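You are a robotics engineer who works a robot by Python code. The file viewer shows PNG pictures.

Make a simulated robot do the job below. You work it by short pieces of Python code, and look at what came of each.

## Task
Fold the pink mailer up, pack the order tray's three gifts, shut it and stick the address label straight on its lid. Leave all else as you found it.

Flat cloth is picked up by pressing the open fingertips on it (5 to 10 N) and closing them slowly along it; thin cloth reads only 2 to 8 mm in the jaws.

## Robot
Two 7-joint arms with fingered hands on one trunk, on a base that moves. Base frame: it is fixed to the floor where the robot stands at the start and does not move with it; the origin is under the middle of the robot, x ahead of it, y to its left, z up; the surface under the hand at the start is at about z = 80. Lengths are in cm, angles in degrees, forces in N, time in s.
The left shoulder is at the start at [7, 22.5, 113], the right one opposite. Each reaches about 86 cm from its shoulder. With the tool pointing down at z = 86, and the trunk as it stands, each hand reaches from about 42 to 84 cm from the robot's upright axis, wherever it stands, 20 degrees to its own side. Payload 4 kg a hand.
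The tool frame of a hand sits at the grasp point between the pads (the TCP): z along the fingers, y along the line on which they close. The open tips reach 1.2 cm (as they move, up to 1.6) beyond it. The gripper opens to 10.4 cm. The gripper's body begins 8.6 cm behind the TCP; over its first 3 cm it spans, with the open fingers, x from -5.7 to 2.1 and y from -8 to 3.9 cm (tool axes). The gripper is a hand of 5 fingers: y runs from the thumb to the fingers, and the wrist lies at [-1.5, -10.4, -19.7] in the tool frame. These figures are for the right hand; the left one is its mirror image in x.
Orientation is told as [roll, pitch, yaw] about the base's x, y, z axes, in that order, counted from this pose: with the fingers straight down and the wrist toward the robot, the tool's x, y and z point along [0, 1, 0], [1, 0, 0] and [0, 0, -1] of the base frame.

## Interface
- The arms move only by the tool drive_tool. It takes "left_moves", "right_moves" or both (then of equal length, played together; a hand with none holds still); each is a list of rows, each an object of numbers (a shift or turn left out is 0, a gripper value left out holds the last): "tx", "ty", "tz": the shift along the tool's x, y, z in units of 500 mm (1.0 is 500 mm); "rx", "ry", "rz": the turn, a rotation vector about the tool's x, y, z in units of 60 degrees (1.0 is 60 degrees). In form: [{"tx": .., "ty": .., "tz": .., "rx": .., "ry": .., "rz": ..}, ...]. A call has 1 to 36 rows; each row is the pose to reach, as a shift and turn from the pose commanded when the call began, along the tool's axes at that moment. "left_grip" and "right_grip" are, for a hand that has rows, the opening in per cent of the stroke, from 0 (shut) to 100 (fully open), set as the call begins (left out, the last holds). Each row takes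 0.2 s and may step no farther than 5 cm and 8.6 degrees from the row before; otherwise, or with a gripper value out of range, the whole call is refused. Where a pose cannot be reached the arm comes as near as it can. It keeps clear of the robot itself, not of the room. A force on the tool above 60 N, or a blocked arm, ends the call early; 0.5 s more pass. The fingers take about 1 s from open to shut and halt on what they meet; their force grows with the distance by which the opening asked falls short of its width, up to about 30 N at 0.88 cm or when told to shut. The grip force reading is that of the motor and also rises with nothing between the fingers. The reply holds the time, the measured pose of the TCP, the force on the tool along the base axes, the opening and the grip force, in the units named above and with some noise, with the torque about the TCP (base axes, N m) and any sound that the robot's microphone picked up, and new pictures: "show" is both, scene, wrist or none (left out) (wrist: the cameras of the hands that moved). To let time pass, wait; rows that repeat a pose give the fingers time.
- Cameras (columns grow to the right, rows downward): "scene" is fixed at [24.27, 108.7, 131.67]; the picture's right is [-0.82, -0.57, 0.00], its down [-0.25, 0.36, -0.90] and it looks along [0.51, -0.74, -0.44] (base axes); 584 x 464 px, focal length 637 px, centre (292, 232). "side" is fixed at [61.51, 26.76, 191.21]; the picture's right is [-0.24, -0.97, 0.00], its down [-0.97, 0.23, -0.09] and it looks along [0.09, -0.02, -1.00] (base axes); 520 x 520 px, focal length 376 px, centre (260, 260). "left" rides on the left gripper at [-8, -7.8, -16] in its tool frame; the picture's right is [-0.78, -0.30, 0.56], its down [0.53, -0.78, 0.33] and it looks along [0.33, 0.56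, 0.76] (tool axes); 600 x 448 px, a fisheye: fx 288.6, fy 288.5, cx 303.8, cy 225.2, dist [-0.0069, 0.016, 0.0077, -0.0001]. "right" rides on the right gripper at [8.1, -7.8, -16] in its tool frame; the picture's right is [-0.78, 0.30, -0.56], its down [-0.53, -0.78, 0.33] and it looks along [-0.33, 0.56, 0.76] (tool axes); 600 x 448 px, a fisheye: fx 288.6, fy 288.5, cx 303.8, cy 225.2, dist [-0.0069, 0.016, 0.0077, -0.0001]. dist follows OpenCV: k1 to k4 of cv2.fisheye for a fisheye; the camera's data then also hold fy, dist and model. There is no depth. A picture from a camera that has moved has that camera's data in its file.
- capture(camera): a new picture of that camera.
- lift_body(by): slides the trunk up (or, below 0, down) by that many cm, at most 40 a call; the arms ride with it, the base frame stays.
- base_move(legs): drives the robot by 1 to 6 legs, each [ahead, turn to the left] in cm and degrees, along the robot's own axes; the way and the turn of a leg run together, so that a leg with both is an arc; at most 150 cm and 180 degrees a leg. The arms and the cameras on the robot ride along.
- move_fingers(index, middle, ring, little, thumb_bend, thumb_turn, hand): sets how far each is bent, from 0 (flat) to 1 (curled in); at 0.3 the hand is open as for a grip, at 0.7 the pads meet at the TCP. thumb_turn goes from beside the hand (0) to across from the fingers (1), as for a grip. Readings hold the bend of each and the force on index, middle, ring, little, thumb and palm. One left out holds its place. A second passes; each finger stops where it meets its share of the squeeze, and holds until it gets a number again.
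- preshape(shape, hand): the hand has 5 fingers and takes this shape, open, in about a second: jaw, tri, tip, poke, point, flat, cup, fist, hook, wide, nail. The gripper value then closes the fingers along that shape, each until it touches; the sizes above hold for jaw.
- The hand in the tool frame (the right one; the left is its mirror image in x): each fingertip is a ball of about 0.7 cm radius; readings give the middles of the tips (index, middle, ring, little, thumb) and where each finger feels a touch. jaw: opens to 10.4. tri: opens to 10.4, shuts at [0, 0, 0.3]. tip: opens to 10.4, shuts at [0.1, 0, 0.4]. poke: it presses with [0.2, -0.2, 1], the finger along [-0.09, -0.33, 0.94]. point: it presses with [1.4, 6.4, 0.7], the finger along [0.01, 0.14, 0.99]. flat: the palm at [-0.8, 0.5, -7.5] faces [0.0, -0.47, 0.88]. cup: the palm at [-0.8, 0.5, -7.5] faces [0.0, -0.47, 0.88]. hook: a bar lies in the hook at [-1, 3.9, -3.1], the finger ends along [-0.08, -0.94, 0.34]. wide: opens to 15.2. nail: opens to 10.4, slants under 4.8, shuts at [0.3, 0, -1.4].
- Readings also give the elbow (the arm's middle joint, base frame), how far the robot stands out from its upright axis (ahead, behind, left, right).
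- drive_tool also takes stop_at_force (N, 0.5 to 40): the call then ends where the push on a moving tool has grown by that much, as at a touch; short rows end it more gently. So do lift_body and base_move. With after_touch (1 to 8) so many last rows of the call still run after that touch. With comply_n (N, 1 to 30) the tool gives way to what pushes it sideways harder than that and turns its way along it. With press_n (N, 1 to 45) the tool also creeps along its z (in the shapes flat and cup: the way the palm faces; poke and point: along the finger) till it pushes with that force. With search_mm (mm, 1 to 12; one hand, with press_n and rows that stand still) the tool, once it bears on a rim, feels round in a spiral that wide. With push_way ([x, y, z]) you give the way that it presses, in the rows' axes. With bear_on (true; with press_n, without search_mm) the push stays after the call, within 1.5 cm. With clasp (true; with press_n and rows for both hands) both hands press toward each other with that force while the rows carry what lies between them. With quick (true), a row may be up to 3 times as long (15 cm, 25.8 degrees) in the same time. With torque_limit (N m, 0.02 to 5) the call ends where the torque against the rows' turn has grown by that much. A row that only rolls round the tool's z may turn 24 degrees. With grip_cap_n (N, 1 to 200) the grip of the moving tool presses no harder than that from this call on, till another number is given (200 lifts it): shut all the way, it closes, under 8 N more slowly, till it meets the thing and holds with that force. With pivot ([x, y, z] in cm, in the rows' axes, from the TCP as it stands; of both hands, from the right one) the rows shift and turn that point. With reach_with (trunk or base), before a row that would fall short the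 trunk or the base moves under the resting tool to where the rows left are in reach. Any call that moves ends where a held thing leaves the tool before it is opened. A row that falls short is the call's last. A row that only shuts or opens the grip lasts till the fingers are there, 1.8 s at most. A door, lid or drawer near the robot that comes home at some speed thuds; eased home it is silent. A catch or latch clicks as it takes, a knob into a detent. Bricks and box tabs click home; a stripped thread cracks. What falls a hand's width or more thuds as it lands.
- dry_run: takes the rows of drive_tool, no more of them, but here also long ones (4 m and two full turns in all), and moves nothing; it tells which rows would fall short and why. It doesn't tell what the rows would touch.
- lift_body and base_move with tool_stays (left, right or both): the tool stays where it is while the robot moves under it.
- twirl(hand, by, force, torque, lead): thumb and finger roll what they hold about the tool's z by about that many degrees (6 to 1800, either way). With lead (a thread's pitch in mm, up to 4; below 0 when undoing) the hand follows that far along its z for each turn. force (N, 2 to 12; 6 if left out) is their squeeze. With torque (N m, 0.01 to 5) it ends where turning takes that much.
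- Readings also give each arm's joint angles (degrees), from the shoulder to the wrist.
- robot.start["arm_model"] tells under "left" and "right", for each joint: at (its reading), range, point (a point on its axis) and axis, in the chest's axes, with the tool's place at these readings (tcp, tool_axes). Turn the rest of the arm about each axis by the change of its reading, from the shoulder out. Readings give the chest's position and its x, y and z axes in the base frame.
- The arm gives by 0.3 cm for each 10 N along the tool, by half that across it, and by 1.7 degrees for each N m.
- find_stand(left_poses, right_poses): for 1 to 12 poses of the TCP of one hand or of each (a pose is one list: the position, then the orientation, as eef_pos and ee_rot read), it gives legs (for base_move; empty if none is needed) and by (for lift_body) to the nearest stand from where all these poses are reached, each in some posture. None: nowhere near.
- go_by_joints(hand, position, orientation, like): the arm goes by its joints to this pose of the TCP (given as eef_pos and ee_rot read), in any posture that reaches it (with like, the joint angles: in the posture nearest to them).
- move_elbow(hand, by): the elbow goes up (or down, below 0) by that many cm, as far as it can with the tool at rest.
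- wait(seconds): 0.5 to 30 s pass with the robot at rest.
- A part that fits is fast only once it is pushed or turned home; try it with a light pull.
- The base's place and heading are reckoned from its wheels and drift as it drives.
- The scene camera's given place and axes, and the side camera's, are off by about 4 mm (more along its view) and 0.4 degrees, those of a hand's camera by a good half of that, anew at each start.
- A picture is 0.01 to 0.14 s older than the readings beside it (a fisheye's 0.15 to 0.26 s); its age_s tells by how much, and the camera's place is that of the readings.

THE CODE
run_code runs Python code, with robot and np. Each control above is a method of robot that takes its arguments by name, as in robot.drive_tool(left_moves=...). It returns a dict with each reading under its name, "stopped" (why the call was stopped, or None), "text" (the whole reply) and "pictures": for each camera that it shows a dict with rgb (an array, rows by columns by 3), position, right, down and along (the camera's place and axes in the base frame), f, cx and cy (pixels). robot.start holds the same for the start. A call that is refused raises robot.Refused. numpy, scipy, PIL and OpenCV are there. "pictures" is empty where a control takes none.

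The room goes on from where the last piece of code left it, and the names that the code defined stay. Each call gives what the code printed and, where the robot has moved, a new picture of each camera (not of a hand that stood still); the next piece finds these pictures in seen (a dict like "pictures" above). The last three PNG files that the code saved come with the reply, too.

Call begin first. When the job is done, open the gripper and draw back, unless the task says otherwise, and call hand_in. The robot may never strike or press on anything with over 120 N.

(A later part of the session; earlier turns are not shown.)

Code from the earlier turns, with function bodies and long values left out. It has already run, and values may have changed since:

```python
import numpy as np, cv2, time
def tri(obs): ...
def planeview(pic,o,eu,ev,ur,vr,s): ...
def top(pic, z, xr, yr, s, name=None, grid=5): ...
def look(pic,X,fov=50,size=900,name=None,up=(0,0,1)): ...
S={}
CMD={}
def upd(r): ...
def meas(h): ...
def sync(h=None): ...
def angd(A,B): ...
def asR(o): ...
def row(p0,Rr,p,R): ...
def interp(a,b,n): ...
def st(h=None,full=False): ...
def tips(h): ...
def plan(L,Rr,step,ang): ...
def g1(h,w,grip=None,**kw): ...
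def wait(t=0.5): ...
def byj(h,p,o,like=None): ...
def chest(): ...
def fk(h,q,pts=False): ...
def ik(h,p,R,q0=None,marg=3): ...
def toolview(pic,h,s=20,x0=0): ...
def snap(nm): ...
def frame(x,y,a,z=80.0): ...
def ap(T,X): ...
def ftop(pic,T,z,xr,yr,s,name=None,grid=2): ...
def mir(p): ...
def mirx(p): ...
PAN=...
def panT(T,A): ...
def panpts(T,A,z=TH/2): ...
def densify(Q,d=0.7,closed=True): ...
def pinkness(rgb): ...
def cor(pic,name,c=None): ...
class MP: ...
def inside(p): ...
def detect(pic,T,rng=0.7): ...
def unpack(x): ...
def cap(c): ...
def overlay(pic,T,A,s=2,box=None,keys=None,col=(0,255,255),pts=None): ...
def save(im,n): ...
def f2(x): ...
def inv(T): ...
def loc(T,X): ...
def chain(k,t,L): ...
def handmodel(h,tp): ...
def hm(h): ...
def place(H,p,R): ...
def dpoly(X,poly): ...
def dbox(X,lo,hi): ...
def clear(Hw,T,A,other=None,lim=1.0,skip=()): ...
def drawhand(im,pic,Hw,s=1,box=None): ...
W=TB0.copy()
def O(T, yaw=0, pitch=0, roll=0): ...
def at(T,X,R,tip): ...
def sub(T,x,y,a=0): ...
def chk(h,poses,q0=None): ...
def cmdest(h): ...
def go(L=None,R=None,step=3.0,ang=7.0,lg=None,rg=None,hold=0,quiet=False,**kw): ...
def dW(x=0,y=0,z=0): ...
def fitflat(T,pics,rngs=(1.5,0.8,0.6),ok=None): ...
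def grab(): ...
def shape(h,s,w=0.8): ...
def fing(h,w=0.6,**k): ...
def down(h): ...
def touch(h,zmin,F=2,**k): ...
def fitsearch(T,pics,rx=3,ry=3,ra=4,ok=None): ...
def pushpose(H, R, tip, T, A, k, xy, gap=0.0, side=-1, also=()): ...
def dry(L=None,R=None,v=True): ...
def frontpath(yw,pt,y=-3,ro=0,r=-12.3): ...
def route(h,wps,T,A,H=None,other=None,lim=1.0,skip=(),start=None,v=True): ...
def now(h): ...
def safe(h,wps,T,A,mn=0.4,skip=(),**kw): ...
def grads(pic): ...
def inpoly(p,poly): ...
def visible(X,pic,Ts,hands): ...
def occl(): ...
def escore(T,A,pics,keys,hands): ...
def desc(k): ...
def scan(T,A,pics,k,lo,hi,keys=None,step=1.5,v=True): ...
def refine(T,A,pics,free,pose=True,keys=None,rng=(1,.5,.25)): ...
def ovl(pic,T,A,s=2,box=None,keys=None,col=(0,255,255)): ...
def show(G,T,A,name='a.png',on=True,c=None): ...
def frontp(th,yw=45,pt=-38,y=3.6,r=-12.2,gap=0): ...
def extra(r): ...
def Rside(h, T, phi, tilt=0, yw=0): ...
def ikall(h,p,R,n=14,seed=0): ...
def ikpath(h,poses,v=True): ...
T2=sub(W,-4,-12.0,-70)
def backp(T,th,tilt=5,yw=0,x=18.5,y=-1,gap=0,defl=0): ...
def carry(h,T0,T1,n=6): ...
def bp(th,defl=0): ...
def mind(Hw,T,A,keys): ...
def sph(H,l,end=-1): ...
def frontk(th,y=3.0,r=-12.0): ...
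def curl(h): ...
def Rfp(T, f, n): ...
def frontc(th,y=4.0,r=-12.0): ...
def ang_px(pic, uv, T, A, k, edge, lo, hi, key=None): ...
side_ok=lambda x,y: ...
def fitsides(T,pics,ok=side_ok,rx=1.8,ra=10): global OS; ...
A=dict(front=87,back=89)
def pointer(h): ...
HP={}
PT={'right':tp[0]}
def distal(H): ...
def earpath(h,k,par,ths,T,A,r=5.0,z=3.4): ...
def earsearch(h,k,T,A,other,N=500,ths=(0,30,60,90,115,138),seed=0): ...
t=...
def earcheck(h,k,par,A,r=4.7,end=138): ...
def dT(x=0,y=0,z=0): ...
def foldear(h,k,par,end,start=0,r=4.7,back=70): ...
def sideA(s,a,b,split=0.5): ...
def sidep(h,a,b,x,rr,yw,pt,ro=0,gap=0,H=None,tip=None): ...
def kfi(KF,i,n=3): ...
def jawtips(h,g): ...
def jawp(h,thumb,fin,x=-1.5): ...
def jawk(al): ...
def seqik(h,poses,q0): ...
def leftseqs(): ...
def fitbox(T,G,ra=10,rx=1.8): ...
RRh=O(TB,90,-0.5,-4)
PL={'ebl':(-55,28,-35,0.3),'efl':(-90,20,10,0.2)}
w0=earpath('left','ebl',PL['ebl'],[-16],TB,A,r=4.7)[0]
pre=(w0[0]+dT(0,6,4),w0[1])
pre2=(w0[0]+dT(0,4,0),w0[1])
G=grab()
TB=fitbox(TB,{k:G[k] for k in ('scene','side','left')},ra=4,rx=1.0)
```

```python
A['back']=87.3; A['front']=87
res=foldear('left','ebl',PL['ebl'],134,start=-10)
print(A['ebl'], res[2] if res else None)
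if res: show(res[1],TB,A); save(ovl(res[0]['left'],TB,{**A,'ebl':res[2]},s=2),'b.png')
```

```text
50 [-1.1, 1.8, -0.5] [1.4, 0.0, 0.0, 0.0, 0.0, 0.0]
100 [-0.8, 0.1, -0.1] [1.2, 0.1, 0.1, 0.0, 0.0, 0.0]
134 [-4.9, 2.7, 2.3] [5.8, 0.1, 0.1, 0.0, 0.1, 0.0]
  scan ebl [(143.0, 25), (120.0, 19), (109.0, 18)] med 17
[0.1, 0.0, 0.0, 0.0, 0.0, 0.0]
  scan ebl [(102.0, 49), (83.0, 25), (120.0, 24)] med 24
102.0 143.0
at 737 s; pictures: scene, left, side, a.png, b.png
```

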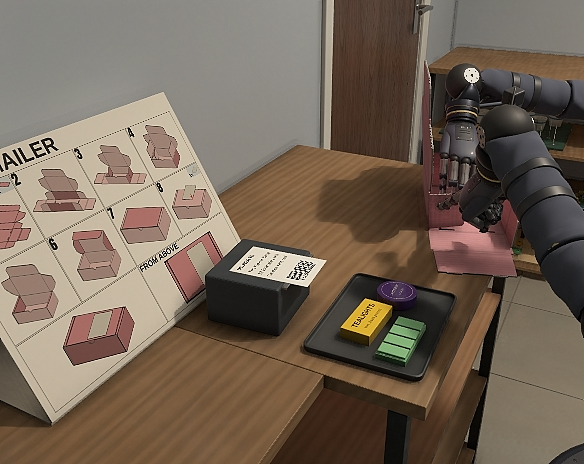

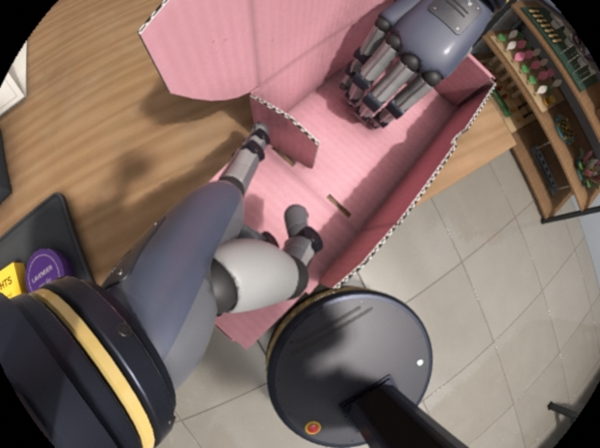

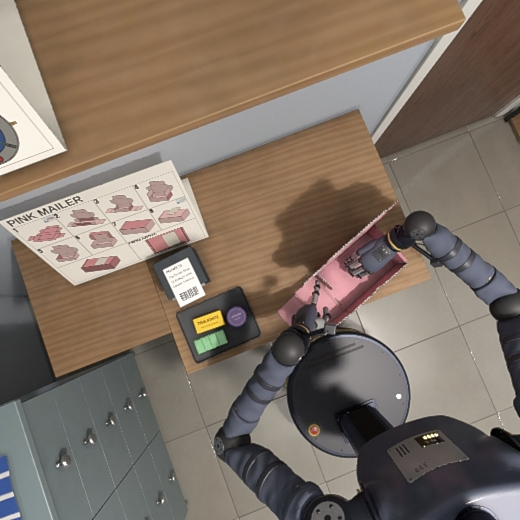

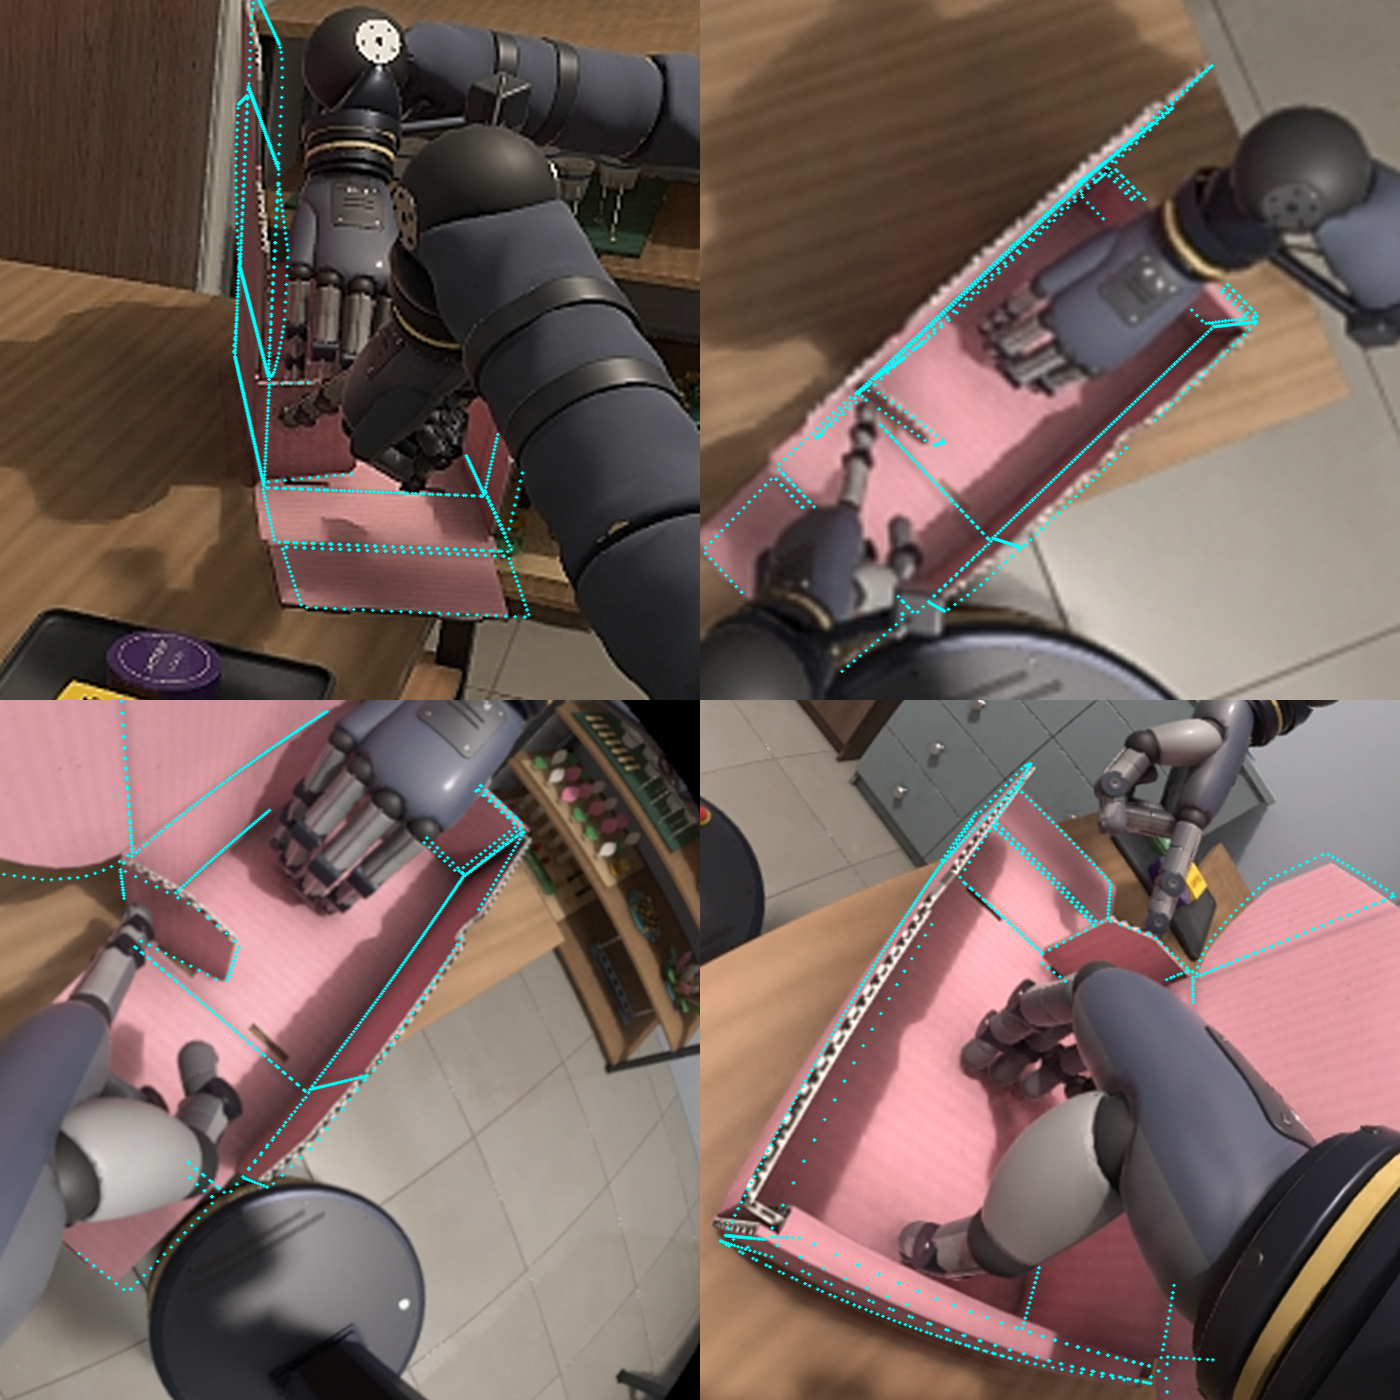

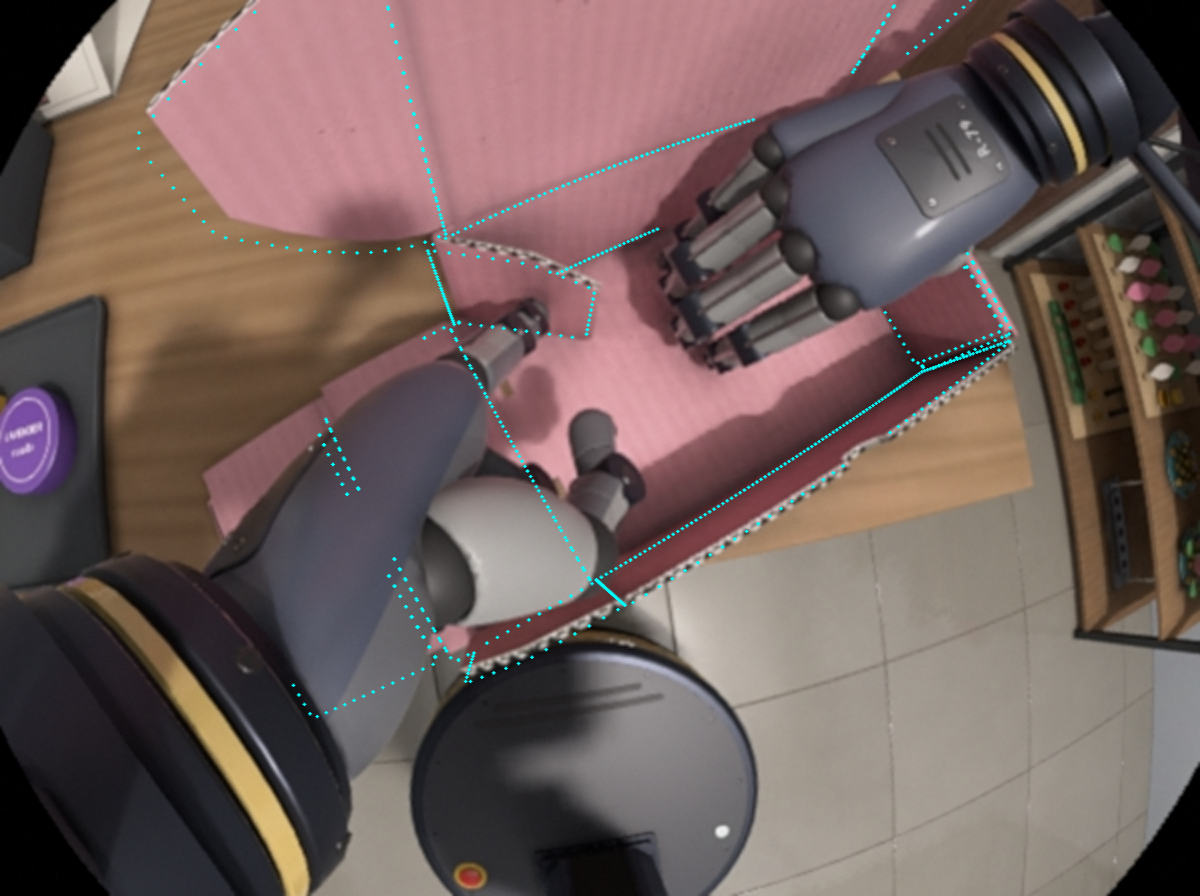

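```python
Tg=sub(sub(TB,0,-4,-2),0,4,0)
safe('left',[(CMD['left'][0]+dT(0,3,0),None),(CMD['left'][0]+dT(1,5,9),None)],Tg,A,step=1.2,stop_at_force=5,mn=0.1)
w0=earpath('left','efl',PL['efl'],[-16],Tg,A,r=4.7)[0]
print(loc(Tg,w0[0]),loc(Tg,CMD['left'][0]))
wps=[(w0[0]+dT(2,1,8),w0[1])]
safe('left',wps,Tg,A,step=1.5,stop_at_force=5)
G=grab(); TB=fitbox(Tg,{k:G[k] for k in ('scene','side','left')},ra=4,rx=1.0); show(G,TB,A)
```

```text
route l {'dl': (0.9, 'ix3', 1)}
L p [47.56 15.85 95.14] rpy [-34.8  27.8  -4.7] F [-0.5 -0.1 -0.4] w 6.3 ff [0.0, 0.0, 0.0, 0.0, 0.0, 0.0] j [ 34  40 -28 127  74 -96  66]
[-7.69 23.53  5.12] [-4.32 22.53 15.14]
  route l {}
L p [45.39 17.1  93.11] rpy [  9.8  19.7 -62.7] F [ 0.1 -0.3  0.4] w 6.3 ff [0.0, 0.0, 0.0, 0.0, 0.0, 0.1] j [  53   38  -54  136   64 -102    6]
fit in W [-8.26 -4.47] 18.98 [2, 10, 16] 0.67
at 745 s; pictures: scene, left, side, a.png
```

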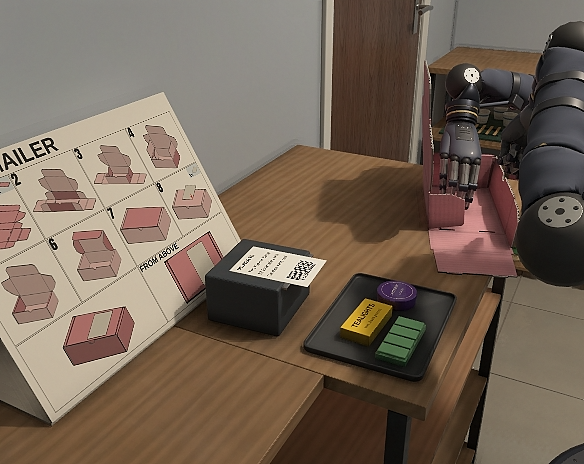

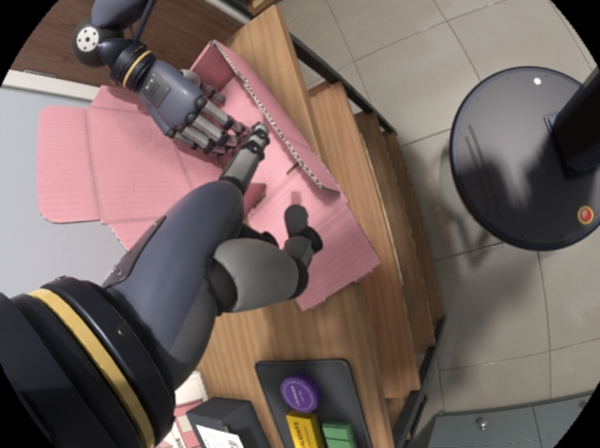

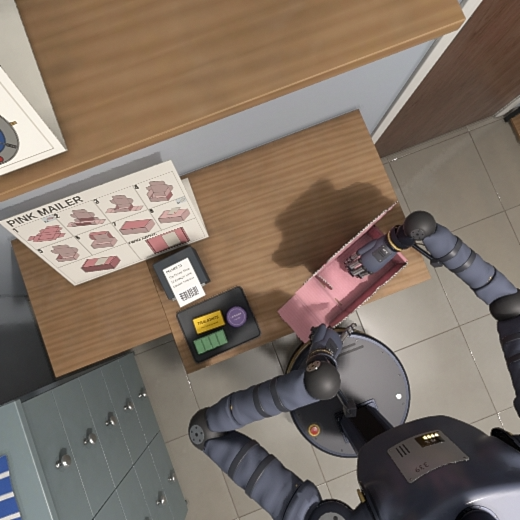

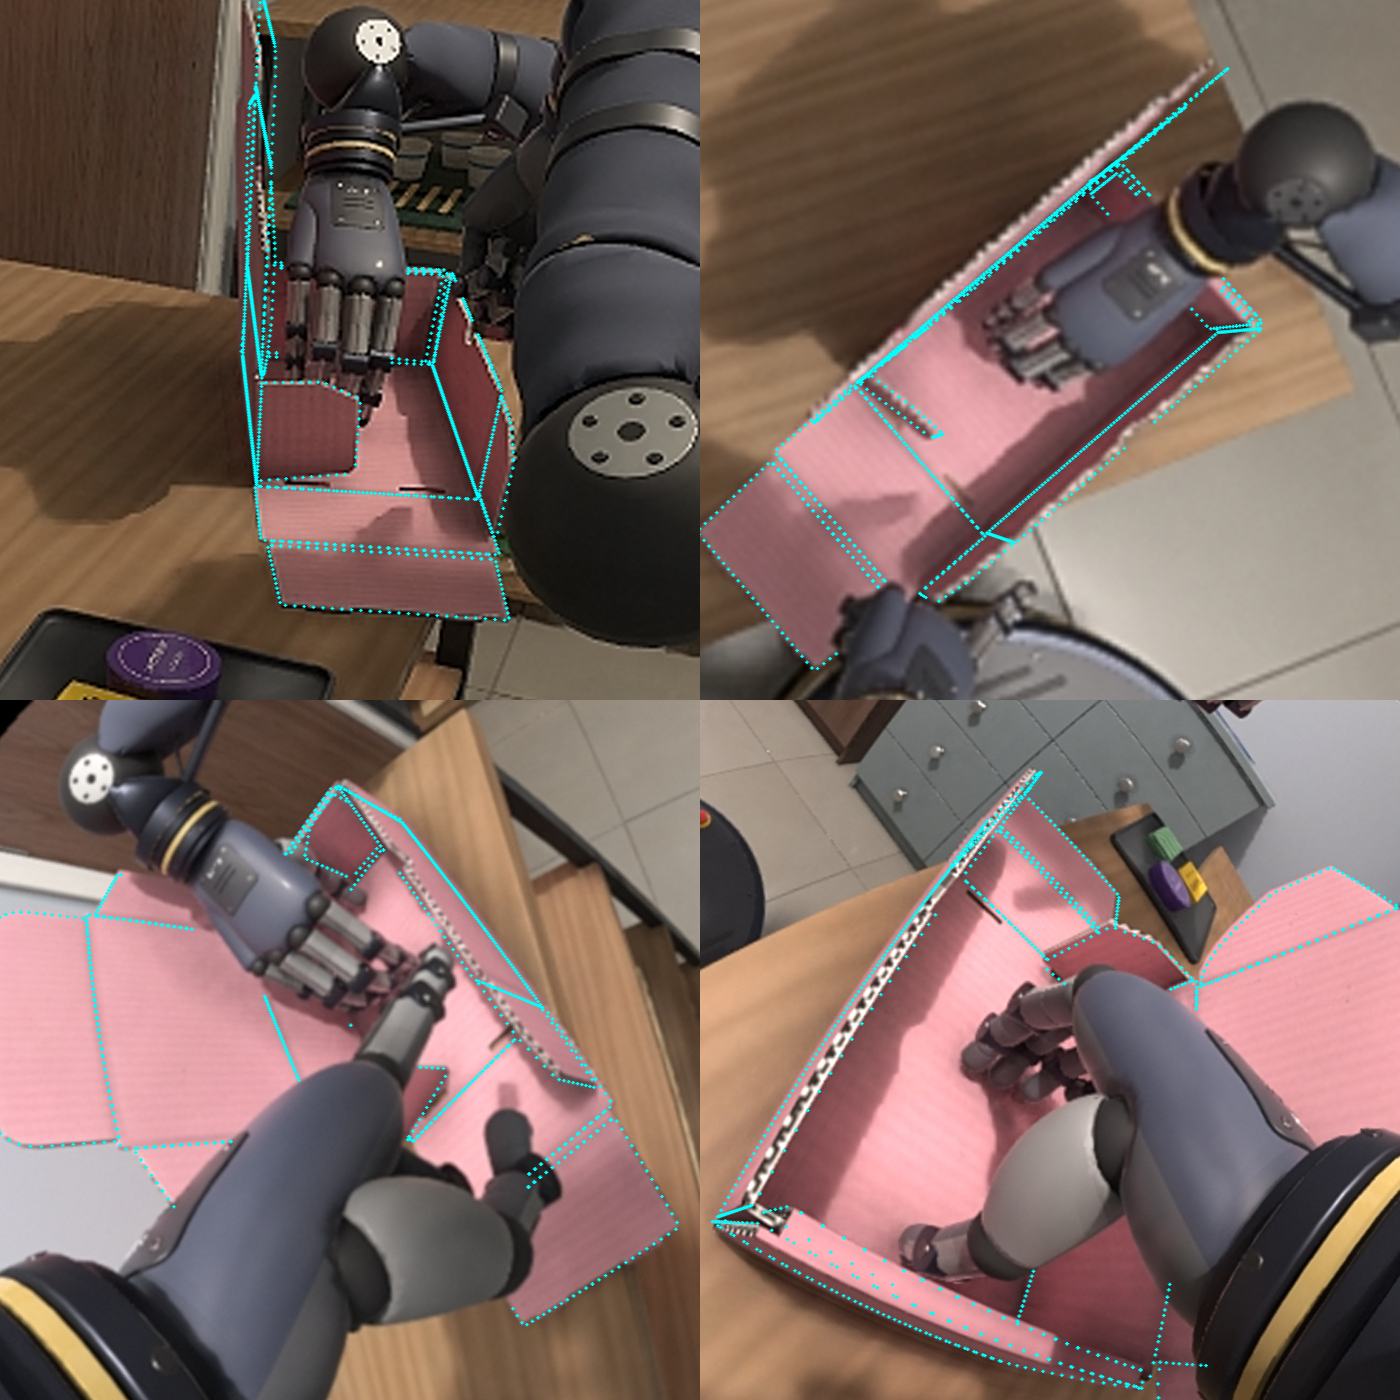

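```python
print(S['left_fingertips'],S['left_bend'],PT['left']); print({k:(v[0],) for k,v in PAN.items()}); print(PAN['tuck'],PAN['dl'],PAN['lid'])
```

```text
[[-2.19, 10.67, -4.34], [1.01, -0.68, -5.64], [2.5, -1.04, -6.26], [3.68, -0.96, -6.74], [-1.79, 3.08, -2.71]] [0.0, 1.0, 1.0, 1.0, 0.98, 0.87] [-0.98  8.75 -1.51]
{'base': (None,), 'front': ('base',), 'back': ('base',), 'lid': ('back',), 'tuck': ('lid',), 'dl': ('lid',), 'dr': ('lid',), 'ebl': ('back',), 'ebr': ('back',), 'efl': ('front',), 'efr': ('front',), 'ol': ('base',), 'rl': ('ol',), 'il': ('rl',), 'orr': ('base',), 'rr': ('orr',), 'ir': ('rr',)}
('lid', (26.7, 0), (0, -1), [(26.7, 9.25), (31.1, 9.25), (32.2, 8.95), (33.0, 8.15), (33.3, 7.05), (33.3, -7.05), (33.0, -8.15), (32.2, -8.95), (31.1, -9.25), (26.7, -9.25)]) ('lid', (0, 9.75), (1, 0), [(14.05, 9.75), (14.2, 10.8), (14.65, 11.7), (15.3, 12.6), (16.9, 14.1), (19.6, 15.9), (23.8, 15.9), (26.05, 9.75)]) ('back', (13.8, 0), (0, -1), [(13.8, 9.75), (26.7, 9.75), (26.7, -9.75), (13.8, -9.75)])
at 745 s; pictures: none, as the robot has not moved
```

```python
fing('left',index=0.08); print(S['left_fingertips'],S['left_bend'])
HP['left']=hm('left'); PT['left']=np.array(S['left_fingertips'][0])
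G=grab()
import time
hd=occl(); t=time.time(); print(escore(TB,A,[G['scene'],G['side']],None,hd),time.time()-t)
def fitall(T,A,pics,keys=None,rx=0.9,ra=3,v=True):
    hd=occl(); best=np.zeros(3); f=lambda x:escore(sub(T,*x),A,pics,keys,hd); bs=f(best); s0=bs
    for sx,sa in ((rx,ra),(rx/2,ra/2),(rx/4,ra/4),(rx/8,ra/8)):
        c=best.copy()
        for dx in (-1,0,1):
            for dy in (-1,0,1):
                for da in (-1,0,1):
                    x=c+np.array([dx*sx,dy*sx,da*sa])*0.6; s=f(x)
                    if s>bs: bs,best=s,x
    T2=sub(T,*best); M=inv(W)@T2
    if v: print('  fitall W',M[:2,3].round(2),np.degrees(np.arctan2(M[1,0],M[0,0])).round(2),'score',round(s0),'->',round(bs))
    return T2
KB=('base','front','back','ol','il','rl','orr','rr','efl')
t=time.time(); T2=fitall(TB,A,[G['scene'],G['side'],G['left']],KB); print(time.time()-t)
show(G,T2,A)
```

```text
[[-0.96, 8.79, -1.53], [1.01, -0.68, -5.64], [2.5, -1.04, -6.26], [3.68, -0.96, -6.74], [-1.79, 3.08, -2.71]] [0.08, 1.0, 1.0, 1.0, 0.98, 0.87]
Traceback (most recent call last):
  File "code97", line 5, in <module>
    hd=occl(); t=time.time(); print(escore(TB,A,[G['scene'],G['side']],None,hd),time.time()-t)
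                                    ~~~~~~^^^^^^^^^^^^^^^^^^^^^^^^^^^^^^^^^^^^^
TypeError: 'NoneType' object is not iterable
at 747 s; pictures: scene, left, side
```

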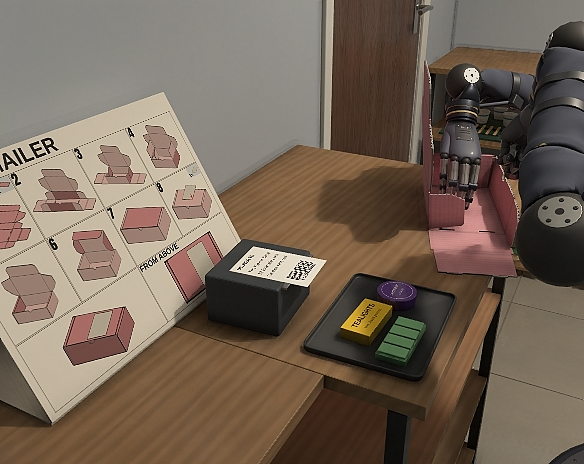

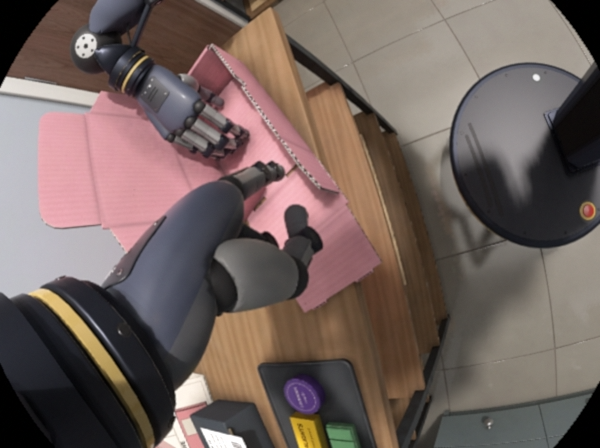

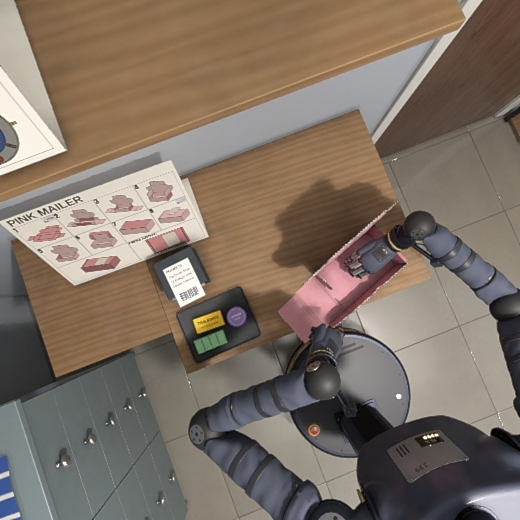

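```python
def fitall(T,A,pics,keys,rx=0.9,ra=3,v=True):
    hd=occl(); best=np.zeros(3); f=lambda x:escore(sub(T,*x),A,pics,keys,hd); bs=f(best); s0=bs
    for sx,sa in ((rx,ra),(rx/2,ra/2),(rx/4,ra/4),(rx/8,ra/8)):
        c=best.copy()
        for dx in (-1,0,1):
            for dy in (-1,0,1):
                for da in (-1,0,1):
                    x=c+np.array([dx*sx,dy*sx,da*sa])*0.6; s=f(x)
                    if s>bs: bs,best=s,x
    T2=sub(T,*best); M=inv(W)@T2
    if v: print('  fitall W',M[:2,3].round(2),np.degrees(np.arctan2(M[1,0],M[0,0])).round(2),'score',round(s0),'->',round(bs))
    return T2
KB=('base','front','back','ol','il','rl','orr','rr','efl')
t=time.time(); T2=fitall(TB,A,[G['scene'],G['side'],G['left']],KB); print(time.time()-t)
T3=fitall(TB,A,[G['scene'],G['side']],KB); T4=fitall(TB,A,[G['left']],KB)
show(G,T2,A)
```

```text
fitall W [-8.  -4.6] 19.43 score 607 -> 664
3.923248529434204
  fitall W [-7.92 -4.64] 19.2 score 406 -> 435
  fitall W [-8.02 -4.53] 19.65 score 202 -> 231
at 747 s; pictures: a.png
```

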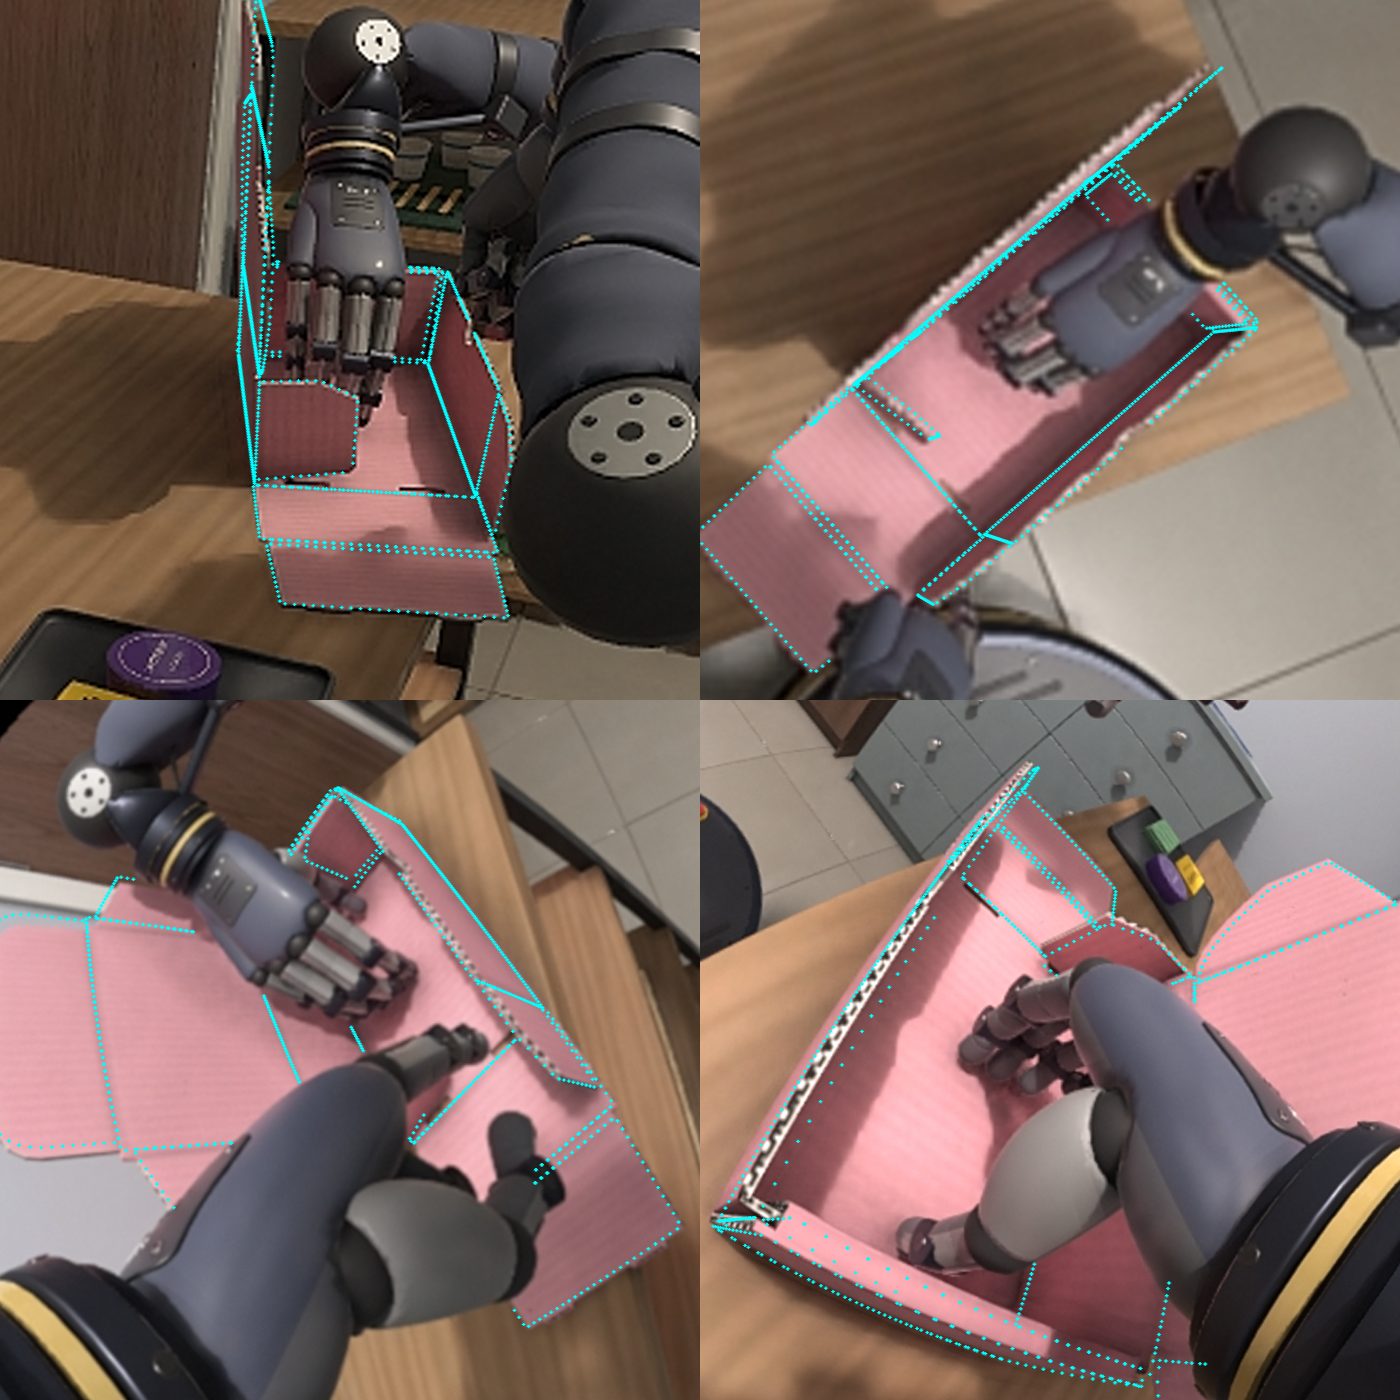

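```python
TB=T2; A['back']=86.3; A['ebl']=100
print([l for l in robot.wait(seconds=0.5)['text'].split('\n') if 'press' in l or 'mean' in l])
w0=earpath('left','efl',PL['efl'],[-15],TB,A,r=4.7)[0]
safe('left',[(w0[0]+dT(0,0.5,7),w0[1]),w0],TB,A,step=1.2,stop_at_force=5,mn=0.3)
print(dry(L=earpath('left','efl',PL['efl'],[0,30,60,90,115,136],TB,A,r=4.7)))
res=foldear('left','efl',PL['efl'],134,start=-10)
print(A['efl'], res[2] if res else None, S['left_bend'])
if res: show(res[1],TB,A); save(ovl(res[0]['left'],TB,{**A,'efl':res[2]},s=2),'b.png')
```

```text
['left_mean force: [-0.36, 0.28, 0.15]', 'right_mean force: [1.71, -0.6, 14.24]', 'right_still pressing with: 14']
  route l {}
L p [44.33 15.34 85.06] rpy [  9.9  19.9 -62.9] F [-0.2 -0.9 -0.5] w 4.36 ff [0.1, 0.1, 0.0, 0.0, 0.0, 0.0] j [ 47  39 -66 134  50 -91   6]
  dry: every row is in reach
True
50 [-0.1, -0.3, -0.3] [0.2, 0.0, 0.0, 0.1, 0.0, 0.1]
100 [0.6, 1.2, 0.0] [0.9, 0.0, 0.1, 0.0, 0.1, 0.0]
134 [-0.1, 1.4, -0.1] [1.2, 0.0, 0.0, 0.0, 0.0, 0.0]
  scan efl [(130.0, 41), (123.0, 35), (119.0, 33)] med 29
[0.1, 0.1, 0.0, 0.1, 0.0, 0.1]
  scan efl [(78.0, 68), (95.0, 46), (120.0, 28)] med 45
78.0 130.0 [0.12, 1.0, 1.0, 1.0, 0.98, 0.87]
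at 765 s; pictures: scene, left, side, a.png, b.png
```

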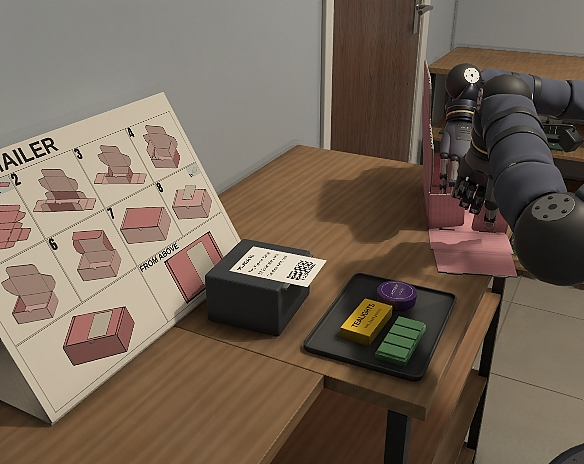

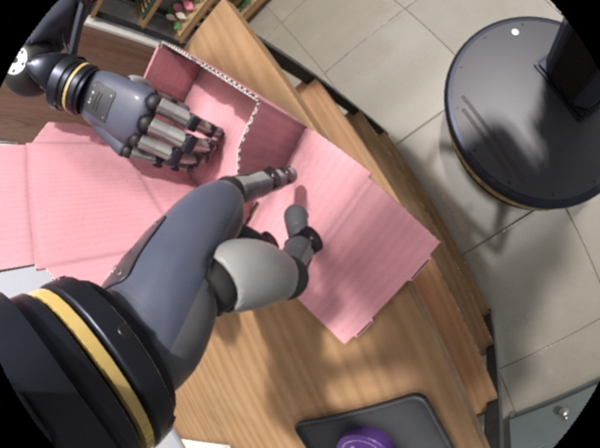

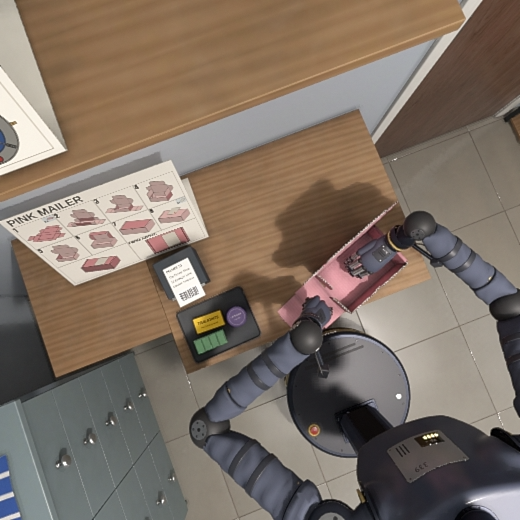

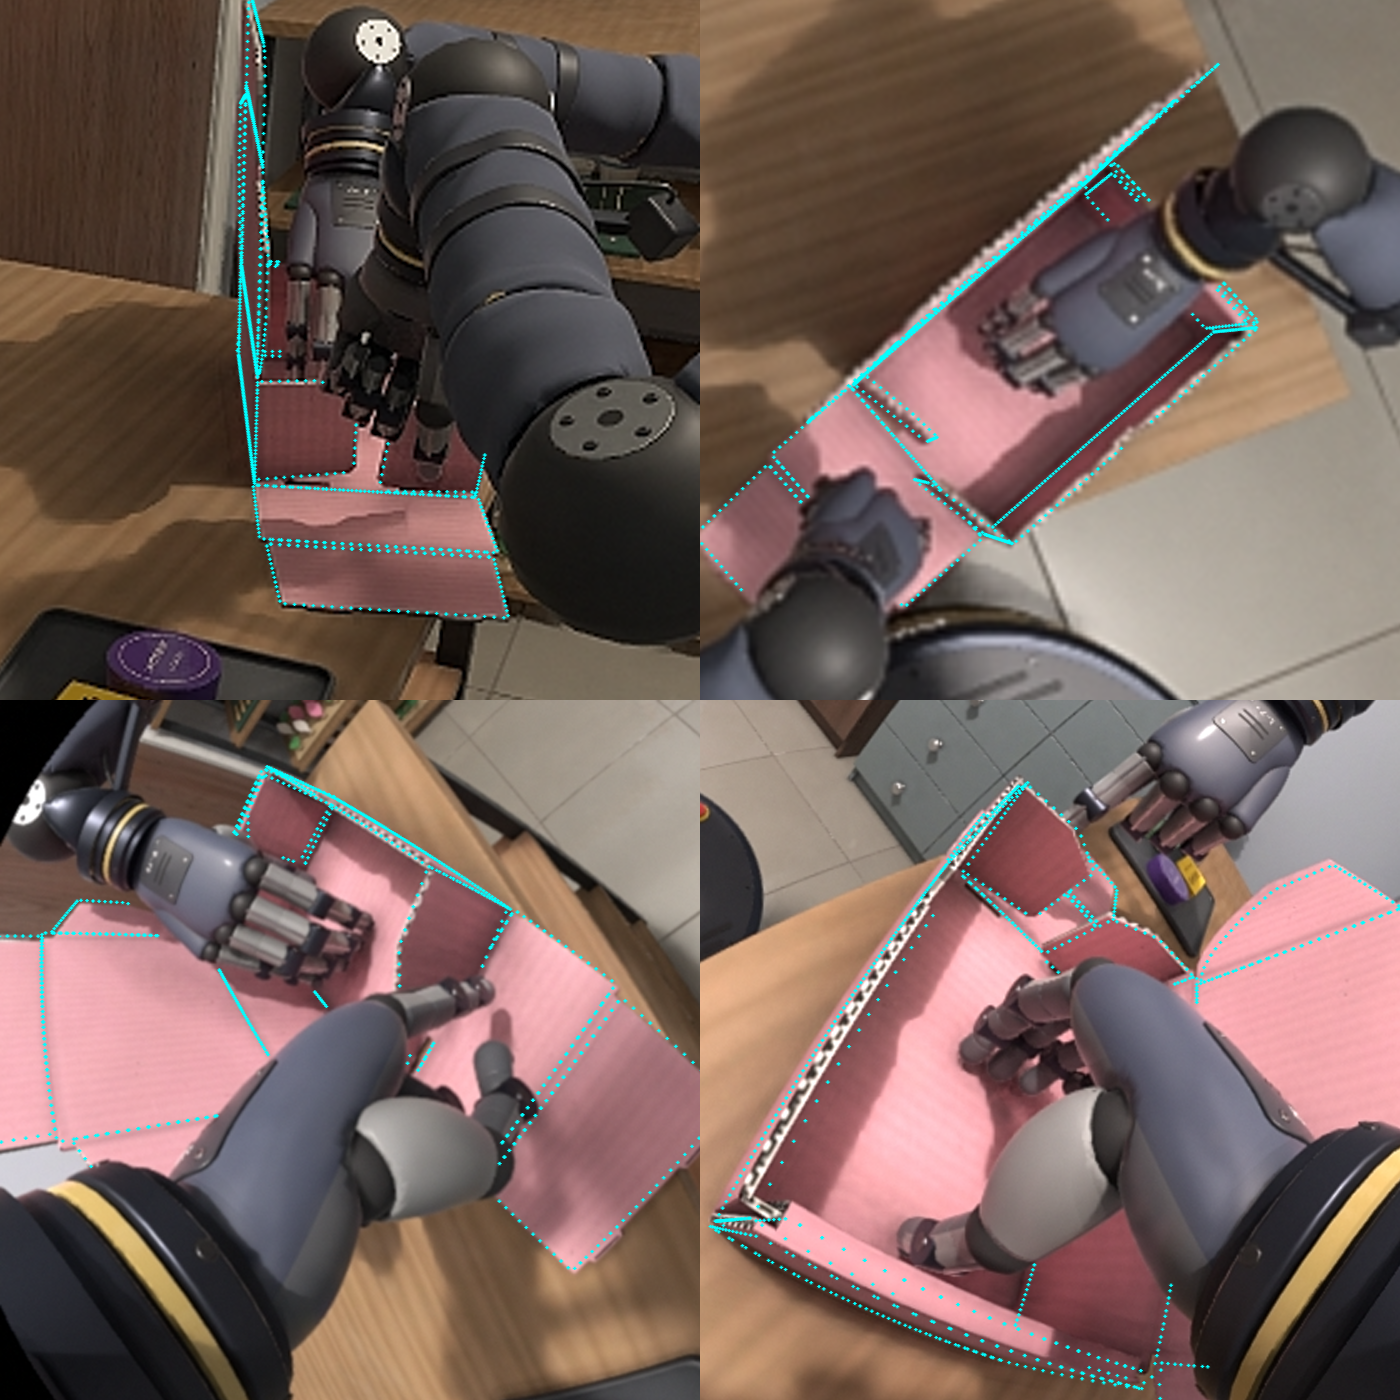

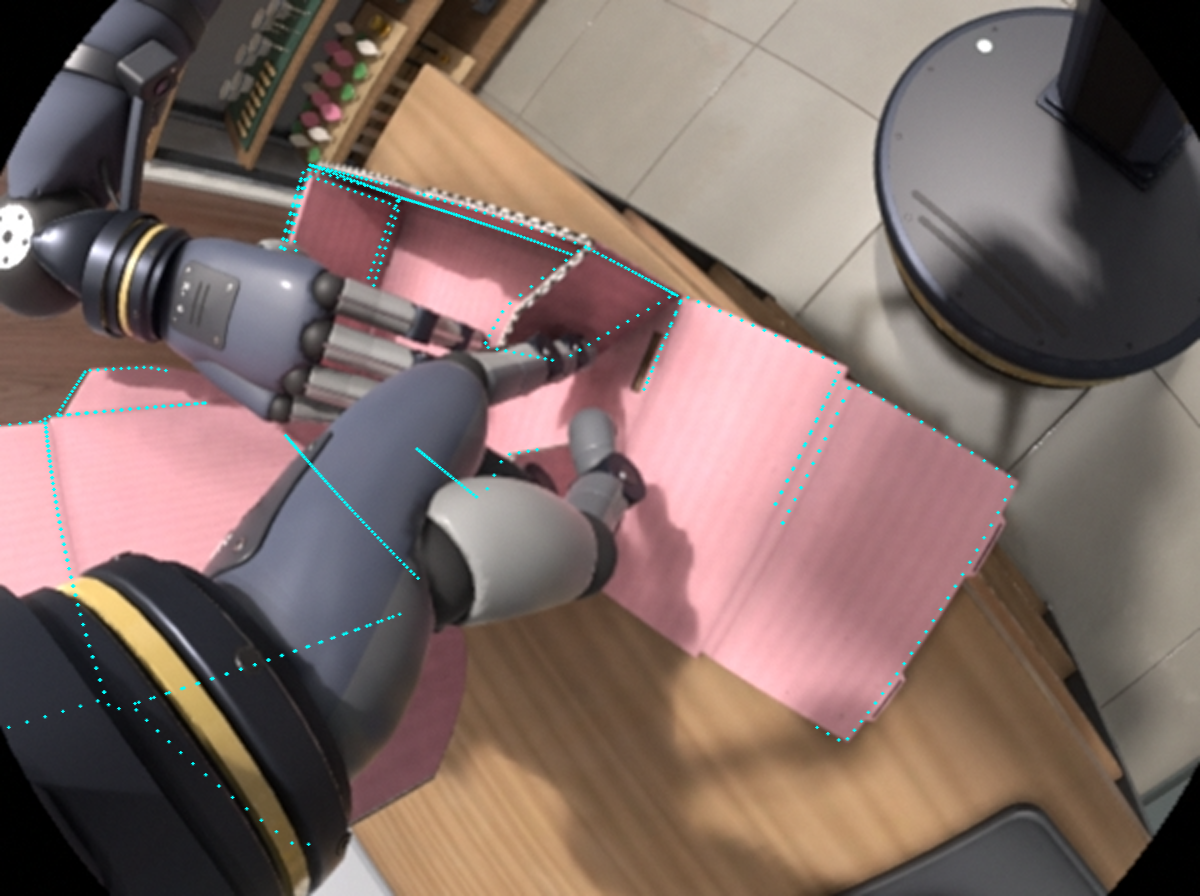

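```python
print(S['left_fingertips'][0]); HP['left']=hm('left'); PT['left']=np.array(S['left_fingertips'][0])
earcheck('left','efl',PL['efl'],A,end=140)
res=foldear('left','efl',PL['efl'],138,start=70)
print(A['efl'], res[2] if res else None, S['left_bend'],S['left_fingertips'][0])
if res: show(res[1],TB,A); save(ovl(res[0]['left'],TB,{**A,'efl':138},s=2),'b.png')
```

```text
[-1.69, 8.09, -1.04]
efl (-90, 20, 10, 0.2) [(-0.11, 'efl', 'ix2', 0), (0.99, 'efl', 'ix2', -14)] [103, 93, 75, 58, 44, 39, 43]
  dry: every row is in reach
100 [0.3, -0.2, -0.3] [0.3, 0.0, 0.0, 0.1, 0.0, 0.0]
138 [-0.5, 1.0, -0.5] [1.2, 0.0, 0.0, 0.1, 0.1, 0.1]
  scan efl [(141.0, 43), (128.0, 23), (114.0, 21)] med 25
[0.1, 0.0, 0.0, 0.0, 0.0, 0.0]
  scan efl [(91.0, 58), (104.0, 51), (84.0, 50)] med 46
91.0 141.0 [0.12, 1.0, 1.0, 1.0, 0.98, 0.87] [-1.67, 8.24, -0.99]
at 775 s; pictures: scene, left, side, a.png, b.png
```

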